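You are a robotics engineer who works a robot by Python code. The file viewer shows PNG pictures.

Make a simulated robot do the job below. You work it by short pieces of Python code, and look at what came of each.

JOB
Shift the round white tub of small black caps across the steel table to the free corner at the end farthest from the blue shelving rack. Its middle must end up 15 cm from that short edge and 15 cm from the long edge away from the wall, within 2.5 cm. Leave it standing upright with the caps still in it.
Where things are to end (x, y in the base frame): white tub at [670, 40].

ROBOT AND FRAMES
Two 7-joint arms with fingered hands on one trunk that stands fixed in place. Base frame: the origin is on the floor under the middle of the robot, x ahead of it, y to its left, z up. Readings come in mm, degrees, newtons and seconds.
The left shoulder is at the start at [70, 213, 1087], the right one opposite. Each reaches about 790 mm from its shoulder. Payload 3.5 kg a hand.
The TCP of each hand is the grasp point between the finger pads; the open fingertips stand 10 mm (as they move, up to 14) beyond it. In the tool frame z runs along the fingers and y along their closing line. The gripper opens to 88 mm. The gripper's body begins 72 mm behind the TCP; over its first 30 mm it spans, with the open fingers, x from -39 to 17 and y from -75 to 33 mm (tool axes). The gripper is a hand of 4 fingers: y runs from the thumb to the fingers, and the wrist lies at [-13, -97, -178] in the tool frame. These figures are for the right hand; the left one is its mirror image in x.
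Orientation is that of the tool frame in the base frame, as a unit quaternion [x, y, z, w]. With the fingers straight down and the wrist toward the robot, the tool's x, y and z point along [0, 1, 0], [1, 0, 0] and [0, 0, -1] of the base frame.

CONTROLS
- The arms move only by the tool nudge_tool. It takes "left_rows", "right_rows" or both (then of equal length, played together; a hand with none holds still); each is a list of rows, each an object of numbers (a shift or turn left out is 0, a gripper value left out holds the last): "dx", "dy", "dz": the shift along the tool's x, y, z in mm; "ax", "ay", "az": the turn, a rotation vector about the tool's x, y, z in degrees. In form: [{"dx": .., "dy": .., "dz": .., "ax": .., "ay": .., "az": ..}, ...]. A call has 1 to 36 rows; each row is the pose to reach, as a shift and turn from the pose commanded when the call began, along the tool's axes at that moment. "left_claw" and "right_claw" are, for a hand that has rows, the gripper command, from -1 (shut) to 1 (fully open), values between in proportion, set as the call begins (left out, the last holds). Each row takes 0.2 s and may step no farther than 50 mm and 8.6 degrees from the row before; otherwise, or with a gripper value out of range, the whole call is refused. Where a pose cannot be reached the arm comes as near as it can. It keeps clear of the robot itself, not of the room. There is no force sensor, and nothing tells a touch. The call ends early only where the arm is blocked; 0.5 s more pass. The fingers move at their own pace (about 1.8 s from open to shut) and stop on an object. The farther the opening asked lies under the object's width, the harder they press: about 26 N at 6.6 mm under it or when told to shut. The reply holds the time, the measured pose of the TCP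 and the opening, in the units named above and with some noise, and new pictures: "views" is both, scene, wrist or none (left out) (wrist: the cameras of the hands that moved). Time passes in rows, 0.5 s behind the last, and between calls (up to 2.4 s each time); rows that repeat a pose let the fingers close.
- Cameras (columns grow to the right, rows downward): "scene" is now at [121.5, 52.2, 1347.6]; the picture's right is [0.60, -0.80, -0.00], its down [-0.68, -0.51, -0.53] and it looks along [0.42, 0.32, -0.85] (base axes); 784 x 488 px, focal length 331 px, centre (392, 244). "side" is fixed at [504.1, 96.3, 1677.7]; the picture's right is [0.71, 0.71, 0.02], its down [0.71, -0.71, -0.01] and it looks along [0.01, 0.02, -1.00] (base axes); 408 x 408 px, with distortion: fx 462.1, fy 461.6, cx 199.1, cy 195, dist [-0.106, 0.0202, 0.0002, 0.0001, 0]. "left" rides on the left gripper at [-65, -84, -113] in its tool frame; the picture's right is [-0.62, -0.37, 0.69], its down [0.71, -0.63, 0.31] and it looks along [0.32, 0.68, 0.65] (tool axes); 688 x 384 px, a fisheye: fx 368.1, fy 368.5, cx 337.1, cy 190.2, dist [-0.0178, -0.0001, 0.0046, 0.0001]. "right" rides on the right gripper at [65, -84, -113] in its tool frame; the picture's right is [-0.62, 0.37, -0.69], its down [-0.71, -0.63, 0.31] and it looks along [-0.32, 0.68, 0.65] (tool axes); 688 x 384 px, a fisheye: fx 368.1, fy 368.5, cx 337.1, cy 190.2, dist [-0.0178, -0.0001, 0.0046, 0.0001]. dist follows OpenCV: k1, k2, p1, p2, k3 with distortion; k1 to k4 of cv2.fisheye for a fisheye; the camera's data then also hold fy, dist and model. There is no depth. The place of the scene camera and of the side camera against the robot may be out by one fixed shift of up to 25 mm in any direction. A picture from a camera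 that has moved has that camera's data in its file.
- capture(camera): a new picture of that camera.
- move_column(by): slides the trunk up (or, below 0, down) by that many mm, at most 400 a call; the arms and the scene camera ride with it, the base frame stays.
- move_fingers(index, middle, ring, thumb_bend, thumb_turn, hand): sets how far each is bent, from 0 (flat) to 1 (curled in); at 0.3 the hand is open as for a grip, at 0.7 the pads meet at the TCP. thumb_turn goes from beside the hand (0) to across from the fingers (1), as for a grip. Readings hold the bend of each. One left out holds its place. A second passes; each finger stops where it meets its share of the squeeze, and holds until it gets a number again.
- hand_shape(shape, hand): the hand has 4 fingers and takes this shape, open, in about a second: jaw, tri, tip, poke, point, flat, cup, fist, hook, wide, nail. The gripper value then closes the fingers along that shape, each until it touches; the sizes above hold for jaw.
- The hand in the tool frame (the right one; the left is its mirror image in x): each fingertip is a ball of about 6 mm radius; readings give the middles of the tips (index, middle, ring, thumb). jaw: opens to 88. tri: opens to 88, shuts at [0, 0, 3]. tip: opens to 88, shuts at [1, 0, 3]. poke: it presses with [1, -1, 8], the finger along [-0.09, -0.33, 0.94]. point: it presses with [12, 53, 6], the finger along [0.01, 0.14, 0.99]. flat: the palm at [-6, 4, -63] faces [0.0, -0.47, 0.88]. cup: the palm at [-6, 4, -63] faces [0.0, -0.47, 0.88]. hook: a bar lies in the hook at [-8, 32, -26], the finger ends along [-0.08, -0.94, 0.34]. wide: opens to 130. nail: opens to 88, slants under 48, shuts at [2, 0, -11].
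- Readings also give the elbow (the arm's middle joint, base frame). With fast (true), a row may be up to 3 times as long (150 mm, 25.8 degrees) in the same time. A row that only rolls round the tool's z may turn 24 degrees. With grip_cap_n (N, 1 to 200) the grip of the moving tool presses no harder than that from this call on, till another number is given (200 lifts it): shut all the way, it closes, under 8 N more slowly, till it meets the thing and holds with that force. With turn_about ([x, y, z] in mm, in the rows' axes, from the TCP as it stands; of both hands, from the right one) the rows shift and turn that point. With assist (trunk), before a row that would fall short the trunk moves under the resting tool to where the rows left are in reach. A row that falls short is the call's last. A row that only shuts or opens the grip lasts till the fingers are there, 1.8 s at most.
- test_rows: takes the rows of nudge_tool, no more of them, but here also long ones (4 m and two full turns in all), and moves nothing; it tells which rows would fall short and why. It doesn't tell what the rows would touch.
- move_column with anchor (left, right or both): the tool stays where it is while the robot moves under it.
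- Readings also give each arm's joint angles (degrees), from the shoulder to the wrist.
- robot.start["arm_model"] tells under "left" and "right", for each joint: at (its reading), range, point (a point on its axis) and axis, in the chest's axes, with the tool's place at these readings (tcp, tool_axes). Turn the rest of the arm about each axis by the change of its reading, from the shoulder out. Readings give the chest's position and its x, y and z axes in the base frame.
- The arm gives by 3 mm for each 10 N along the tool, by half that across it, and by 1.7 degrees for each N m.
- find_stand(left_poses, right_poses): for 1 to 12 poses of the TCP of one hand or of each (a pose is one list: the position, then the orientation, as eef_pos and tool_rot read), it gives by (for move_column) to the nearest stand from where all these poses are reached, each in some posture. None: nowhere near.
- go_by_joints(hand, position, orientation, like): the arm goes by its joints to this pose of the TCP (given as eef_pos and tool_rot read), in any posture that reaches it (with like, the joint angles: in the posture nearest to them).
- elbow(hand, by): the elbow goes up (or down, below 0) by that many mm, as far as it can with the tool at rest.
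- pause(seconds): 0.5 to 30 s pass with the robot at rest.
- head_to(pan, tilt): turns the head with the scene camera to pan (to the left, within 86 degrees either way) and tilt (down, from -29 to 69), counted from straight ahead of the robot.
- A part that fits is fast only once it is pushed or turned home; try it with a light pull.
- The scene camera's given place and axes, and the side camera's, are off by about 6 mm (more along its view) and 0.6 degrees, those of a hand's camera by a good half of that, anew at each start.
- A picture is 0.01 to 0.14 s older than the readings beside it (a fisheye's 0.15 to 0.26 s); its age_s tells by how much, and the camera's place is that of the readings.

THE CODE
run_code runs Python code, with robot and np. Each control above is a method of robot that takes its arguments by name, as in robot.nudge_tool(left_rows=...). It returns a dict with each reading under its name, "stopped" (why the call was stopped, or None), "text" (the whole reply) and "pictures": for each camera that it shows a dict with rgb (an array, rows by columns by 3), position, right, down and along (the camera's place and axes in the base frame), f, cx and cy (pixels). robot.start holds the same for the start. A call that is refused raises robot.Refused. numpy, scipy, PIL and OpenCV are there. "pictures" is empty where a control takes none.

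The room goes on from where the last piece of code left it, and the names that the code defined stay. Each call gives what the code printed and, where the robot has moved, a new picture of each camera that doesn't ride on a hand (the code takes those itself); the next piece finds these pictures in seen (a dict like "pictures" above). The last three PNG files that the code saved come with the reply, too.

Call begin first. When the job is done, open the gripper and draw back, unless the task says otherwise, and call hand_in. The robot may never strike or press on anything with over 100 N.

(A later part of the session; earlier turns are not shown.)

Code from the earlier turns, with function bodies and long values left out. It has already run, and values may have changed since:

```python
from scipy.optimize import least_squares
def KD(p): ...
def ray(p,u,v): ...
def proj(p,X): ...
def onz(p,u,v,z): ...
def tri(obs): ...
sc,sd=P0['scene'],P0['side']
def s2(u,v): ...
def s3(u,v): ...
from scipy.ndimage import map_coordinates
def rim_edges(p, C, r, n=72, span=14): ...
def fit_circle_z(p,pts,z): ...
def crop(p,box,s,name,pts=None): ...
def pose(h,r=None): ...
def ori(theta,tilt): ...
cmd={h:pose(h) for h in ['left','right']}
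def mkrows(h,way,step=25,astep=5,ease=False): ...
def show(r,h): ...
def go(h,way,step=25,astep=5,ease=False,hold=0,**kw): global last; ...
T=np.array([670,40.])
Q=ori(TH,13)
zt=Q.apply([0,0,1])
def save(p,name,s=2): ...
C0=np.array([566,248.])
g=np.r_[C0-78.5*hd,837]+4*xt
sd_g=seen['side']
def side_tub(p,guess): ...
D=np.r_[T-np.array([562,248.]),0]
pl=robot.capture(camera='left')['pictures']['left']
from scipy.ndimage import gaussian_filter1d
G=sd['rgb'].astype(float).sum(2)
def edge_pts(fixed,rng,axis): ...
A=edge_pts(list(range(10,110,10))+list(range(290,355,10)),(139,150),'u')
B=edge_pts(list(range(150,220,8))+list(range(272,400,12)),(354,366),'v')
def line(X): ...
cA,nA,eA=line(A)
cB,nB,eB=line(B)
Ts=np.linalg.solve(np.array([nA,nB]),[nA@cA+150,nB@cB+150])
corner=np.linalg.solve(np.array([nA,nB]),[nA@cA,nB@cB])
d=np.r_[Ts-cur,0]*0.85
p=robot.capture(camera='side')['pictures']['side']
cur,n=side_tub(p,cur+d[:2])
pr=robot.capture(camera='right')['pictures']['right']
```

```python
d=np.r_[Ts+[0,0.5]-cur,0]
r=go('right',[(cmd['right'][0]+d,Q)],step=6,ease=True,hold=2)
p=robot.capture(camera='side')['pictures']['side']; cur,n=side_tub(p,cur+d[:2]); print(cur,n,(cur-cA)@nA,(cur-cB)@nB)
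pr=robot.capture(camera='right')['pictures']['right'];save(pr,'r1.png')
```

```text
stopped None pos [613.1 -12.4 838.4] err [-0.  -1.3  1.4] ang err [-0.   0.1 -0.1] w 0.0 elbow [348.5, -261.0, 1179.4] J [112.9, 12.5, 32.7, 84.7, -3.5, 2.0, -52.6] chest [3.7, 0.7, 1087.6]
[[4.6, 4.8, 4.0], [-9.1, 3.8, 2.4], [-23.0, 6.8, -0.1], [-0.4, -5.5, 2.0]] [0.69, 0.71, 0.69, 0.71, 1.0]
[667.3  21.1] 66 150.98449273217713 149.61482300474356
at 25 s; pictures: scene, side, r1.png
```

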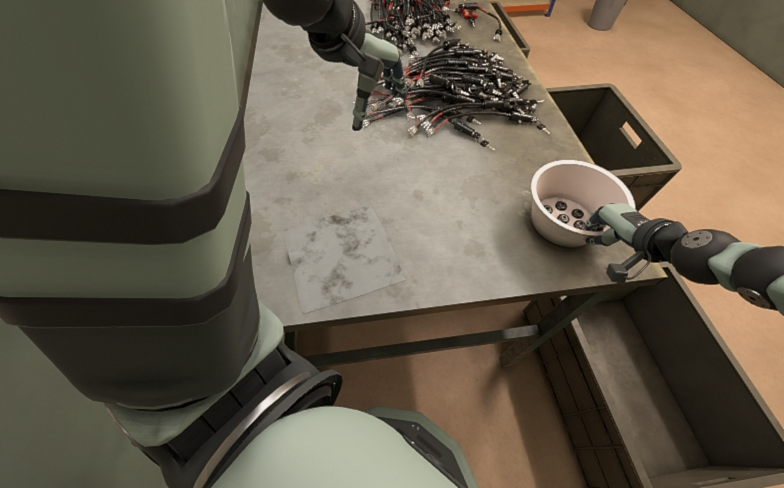

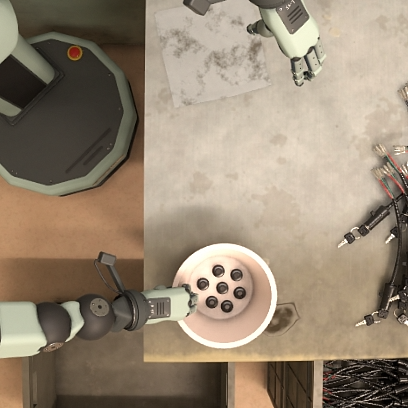

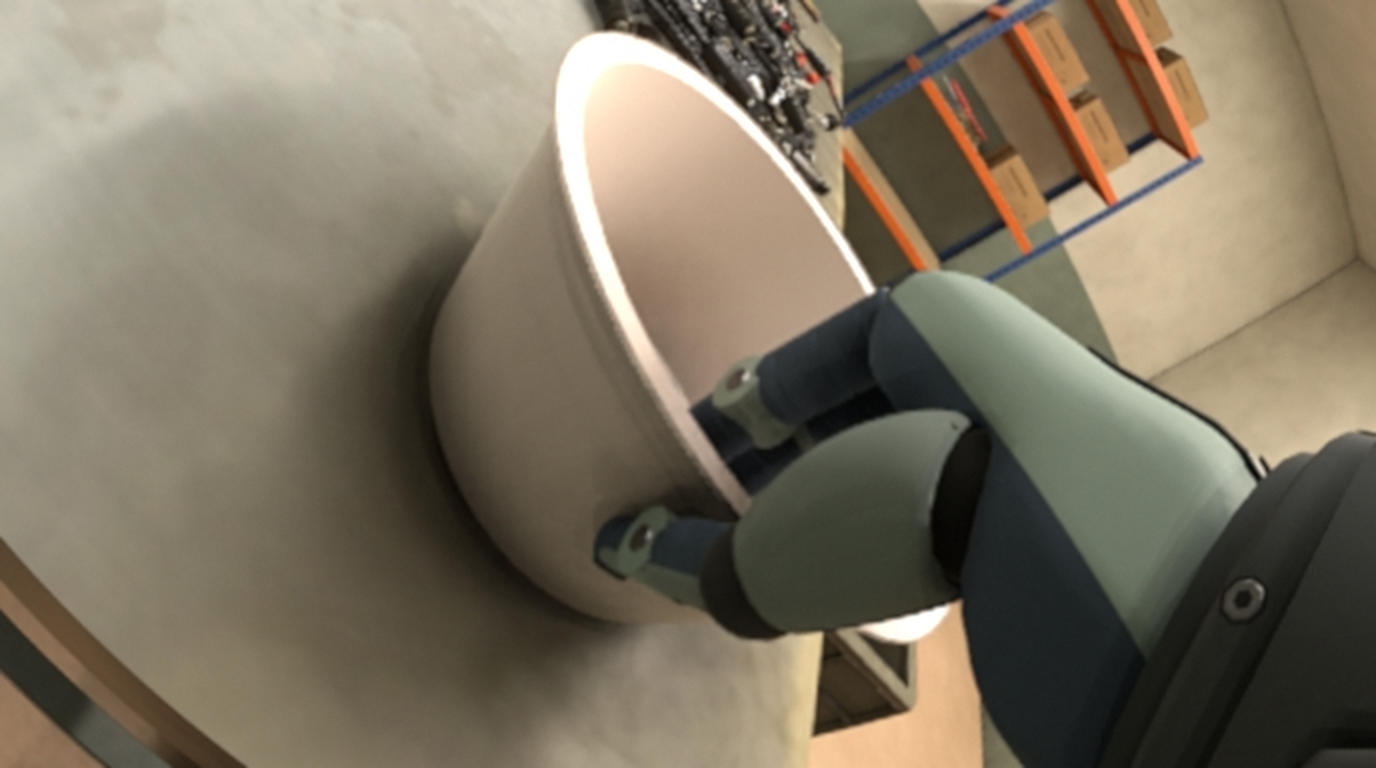

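```python
e=cmd['right'][0].copy()
r=go('right',[(e,Q)],hold=5,right_claw=0.3)
p=robot.capture(camera='side')['pictures']['side']; cur,n=side_tub(p,cur); print(cur,n,(cur-cA)@nA,(cur-cB)@nB)
pr=robot.capture(camera='right')['pictures']['right'];save(pr,'r1.png')
```

```text
stopped None pos [613.1 -12.3 838.5] err [-0.  -1.2  1.5] ang err [-0.   0.1 -0.1] w 54.9 elbow [348.5, -261.0, 1179.4] J [112.9, 12.5, 32.7, 84.7, -3.5, 2.0, -52.5] chest [3.6, 0.7, 1087.6]
[[4.6, 33.4, 2.6], [-9.5, 34.1, 3.3], [-22.8, 35.3, 0.8], [0.6, -35.5, 1.9]] [0.45, 0.44, 0.44, 0.46, 0.99]
[667.2  20.7] 66 150.63164115784602 149.40039664342652
at 28 s; pictures: scene, side, r1.png
```

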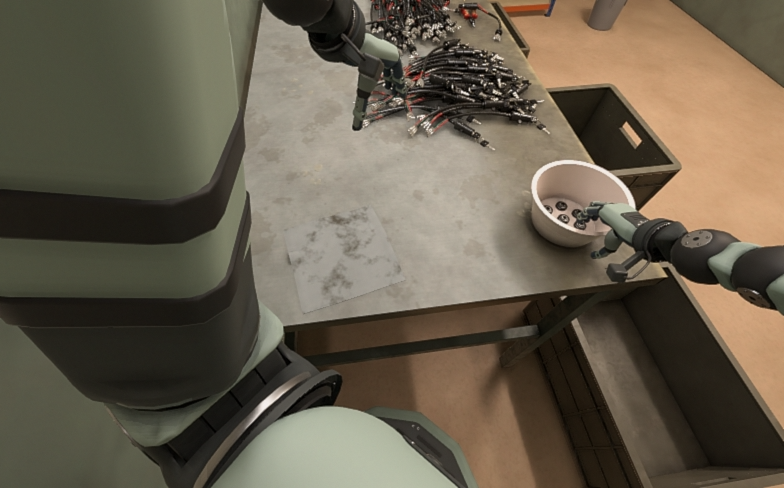

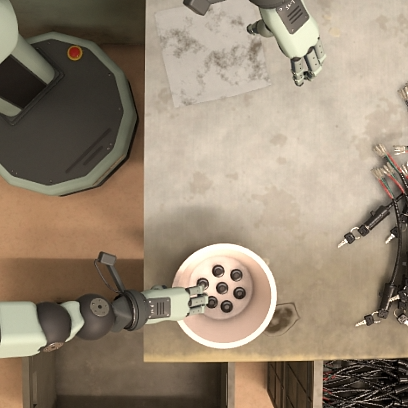

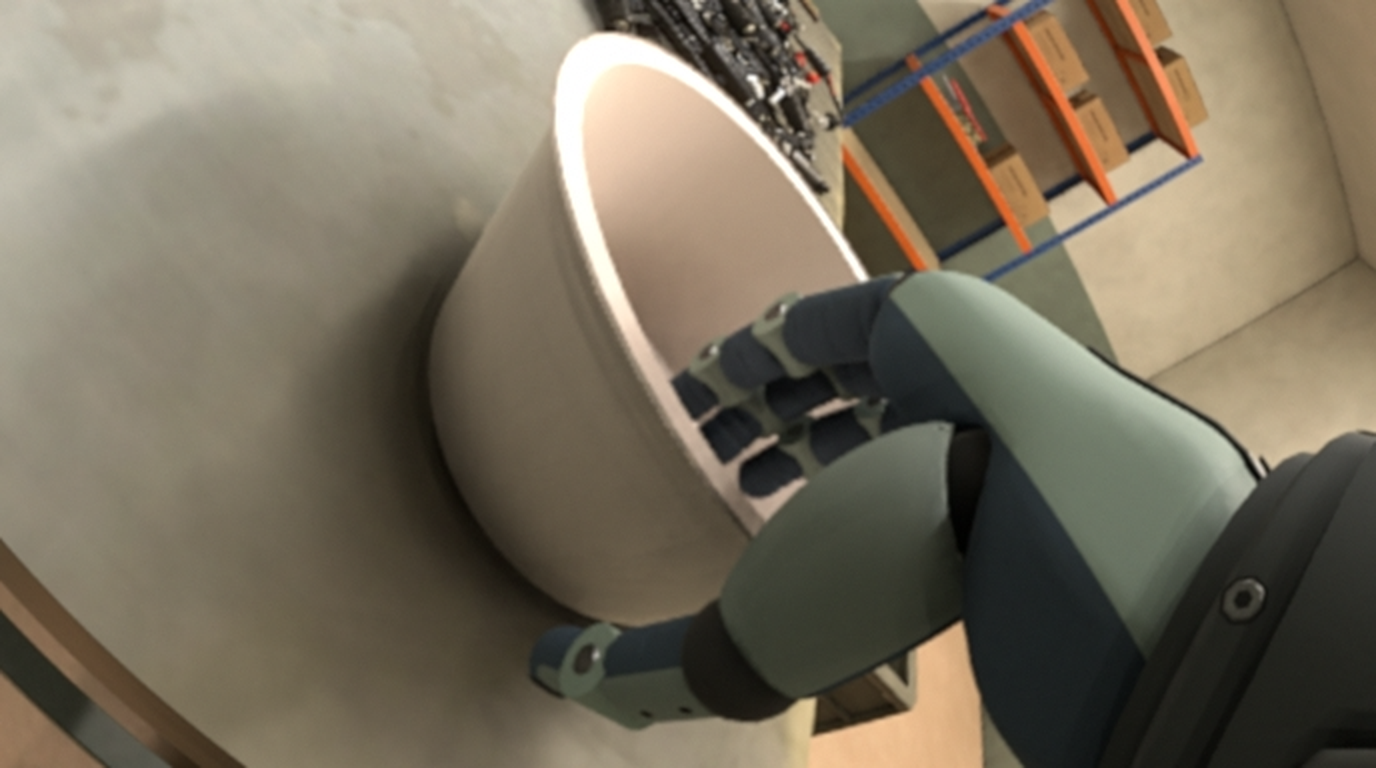

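```python
r=go('right',[(e-110*zt,Q)],step=15)
pf=robot.capture(camera='right')['pictures']['right'];save(pf,'r1.png')
r=go('right',[([520,-140,1020],ori(20,5))],step=25,right_claw=1,hold=1)
robot.pause(seconds=2)
p=robot.capture(camera='side')['pictures']['side']; cur,n=side_tub(p,cur); print(cur,n,(cur-cA)@nA,(cur-cB)@nB,'base',cur+C0-[562.2,230.1]); save(p,'s1.png',3)
o,i=rim_edges(pf,(670,40,866),94,span=8); print('hand cam',fit_circle_z(pf,o,866))
```

```text
stopped None pos [594.8 -29.3 945.2] err [-0.8 -0.7  1. ] ang err [-0.   0.1 -0.1] w 54.9 elbow [305.2, -289.6, 1251.0] J [129.7, 18.0, 34.5, 94.4, 2.7, -4.8, -48.1] chest [3.2, 0.5, 1085.8]
[[4.6, 33.4, 2.6], [-9.5, 34.1, 3.3], [-22.8, 35.3, 0.8], [0.6, -35.5, 1.9]] [0.45, 0.44, 0.44, 0.46, 0.99]
stopped None pos [ 519.7 -142.6 1020. ] err [-0.3 -2.6  0. ] ang err [ 0.1  0.2 -0. ] w 88.1 elbow [199.5, -332.7, 1323.0] J [156.3, 27.1, 30.3, 115.3, 25.8, -6.5, -26.6] chest [2.8, 0.2, 1087.0]
[[6.1, 50.6, 2.4], [-9.2, 49.7, 2.8], [-23.2, 50.1, 1.6], [0.2, -49.9, 1.1]] [0.3, 0.3, 0.3, 0.33, 0.98]
[667.2  20.8] 72 150.7021181537857 149.47156558905448 base [671.   38.7]
hand cam (array([673.58977079,  36.58352173,  94.19667203]), np.float64(0.5571235079563124))
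at 34 s; pictures: scene, side, r1.png, s1.png
```

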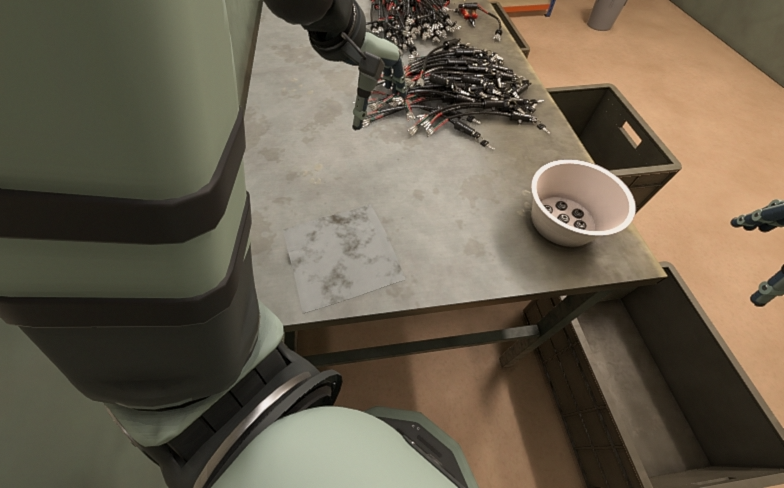

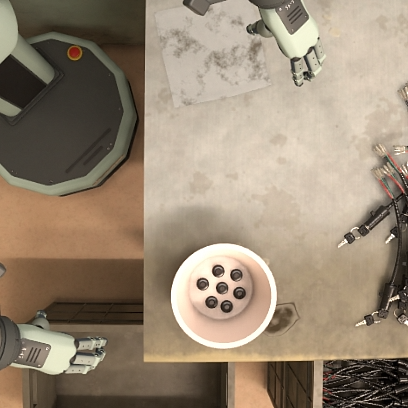

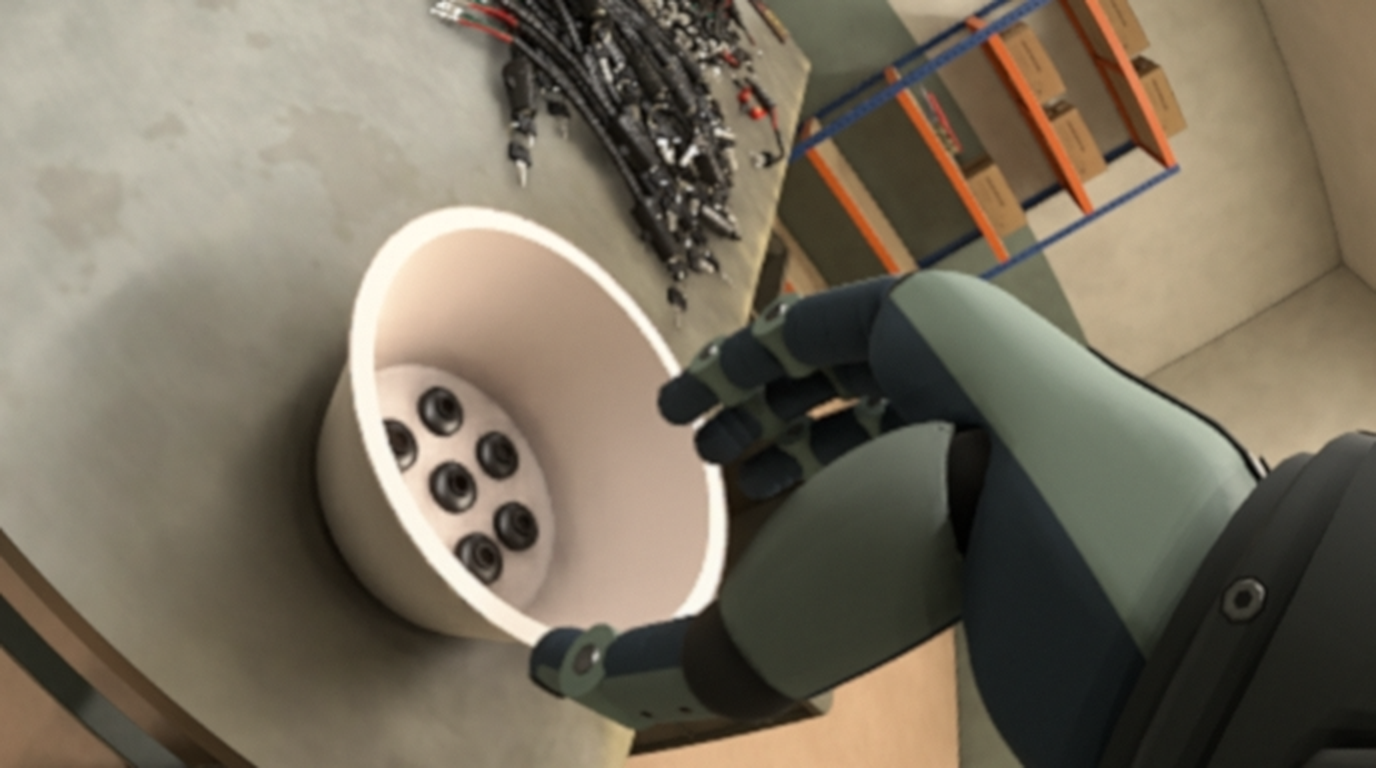

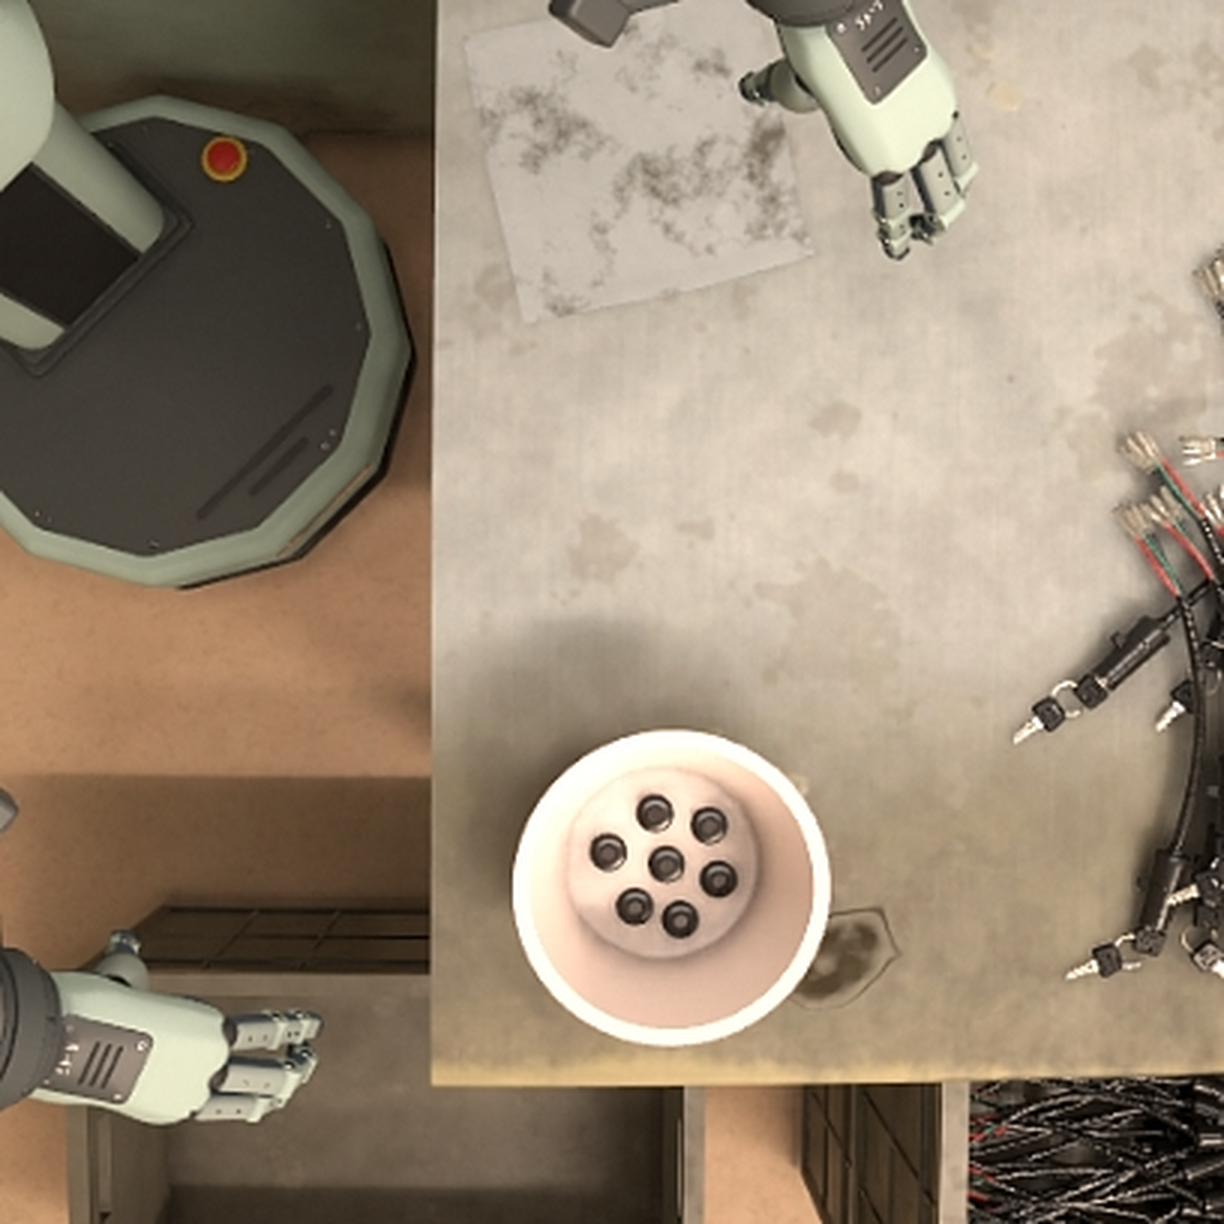

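Request:
hand_in()

```text
Handed in.
```

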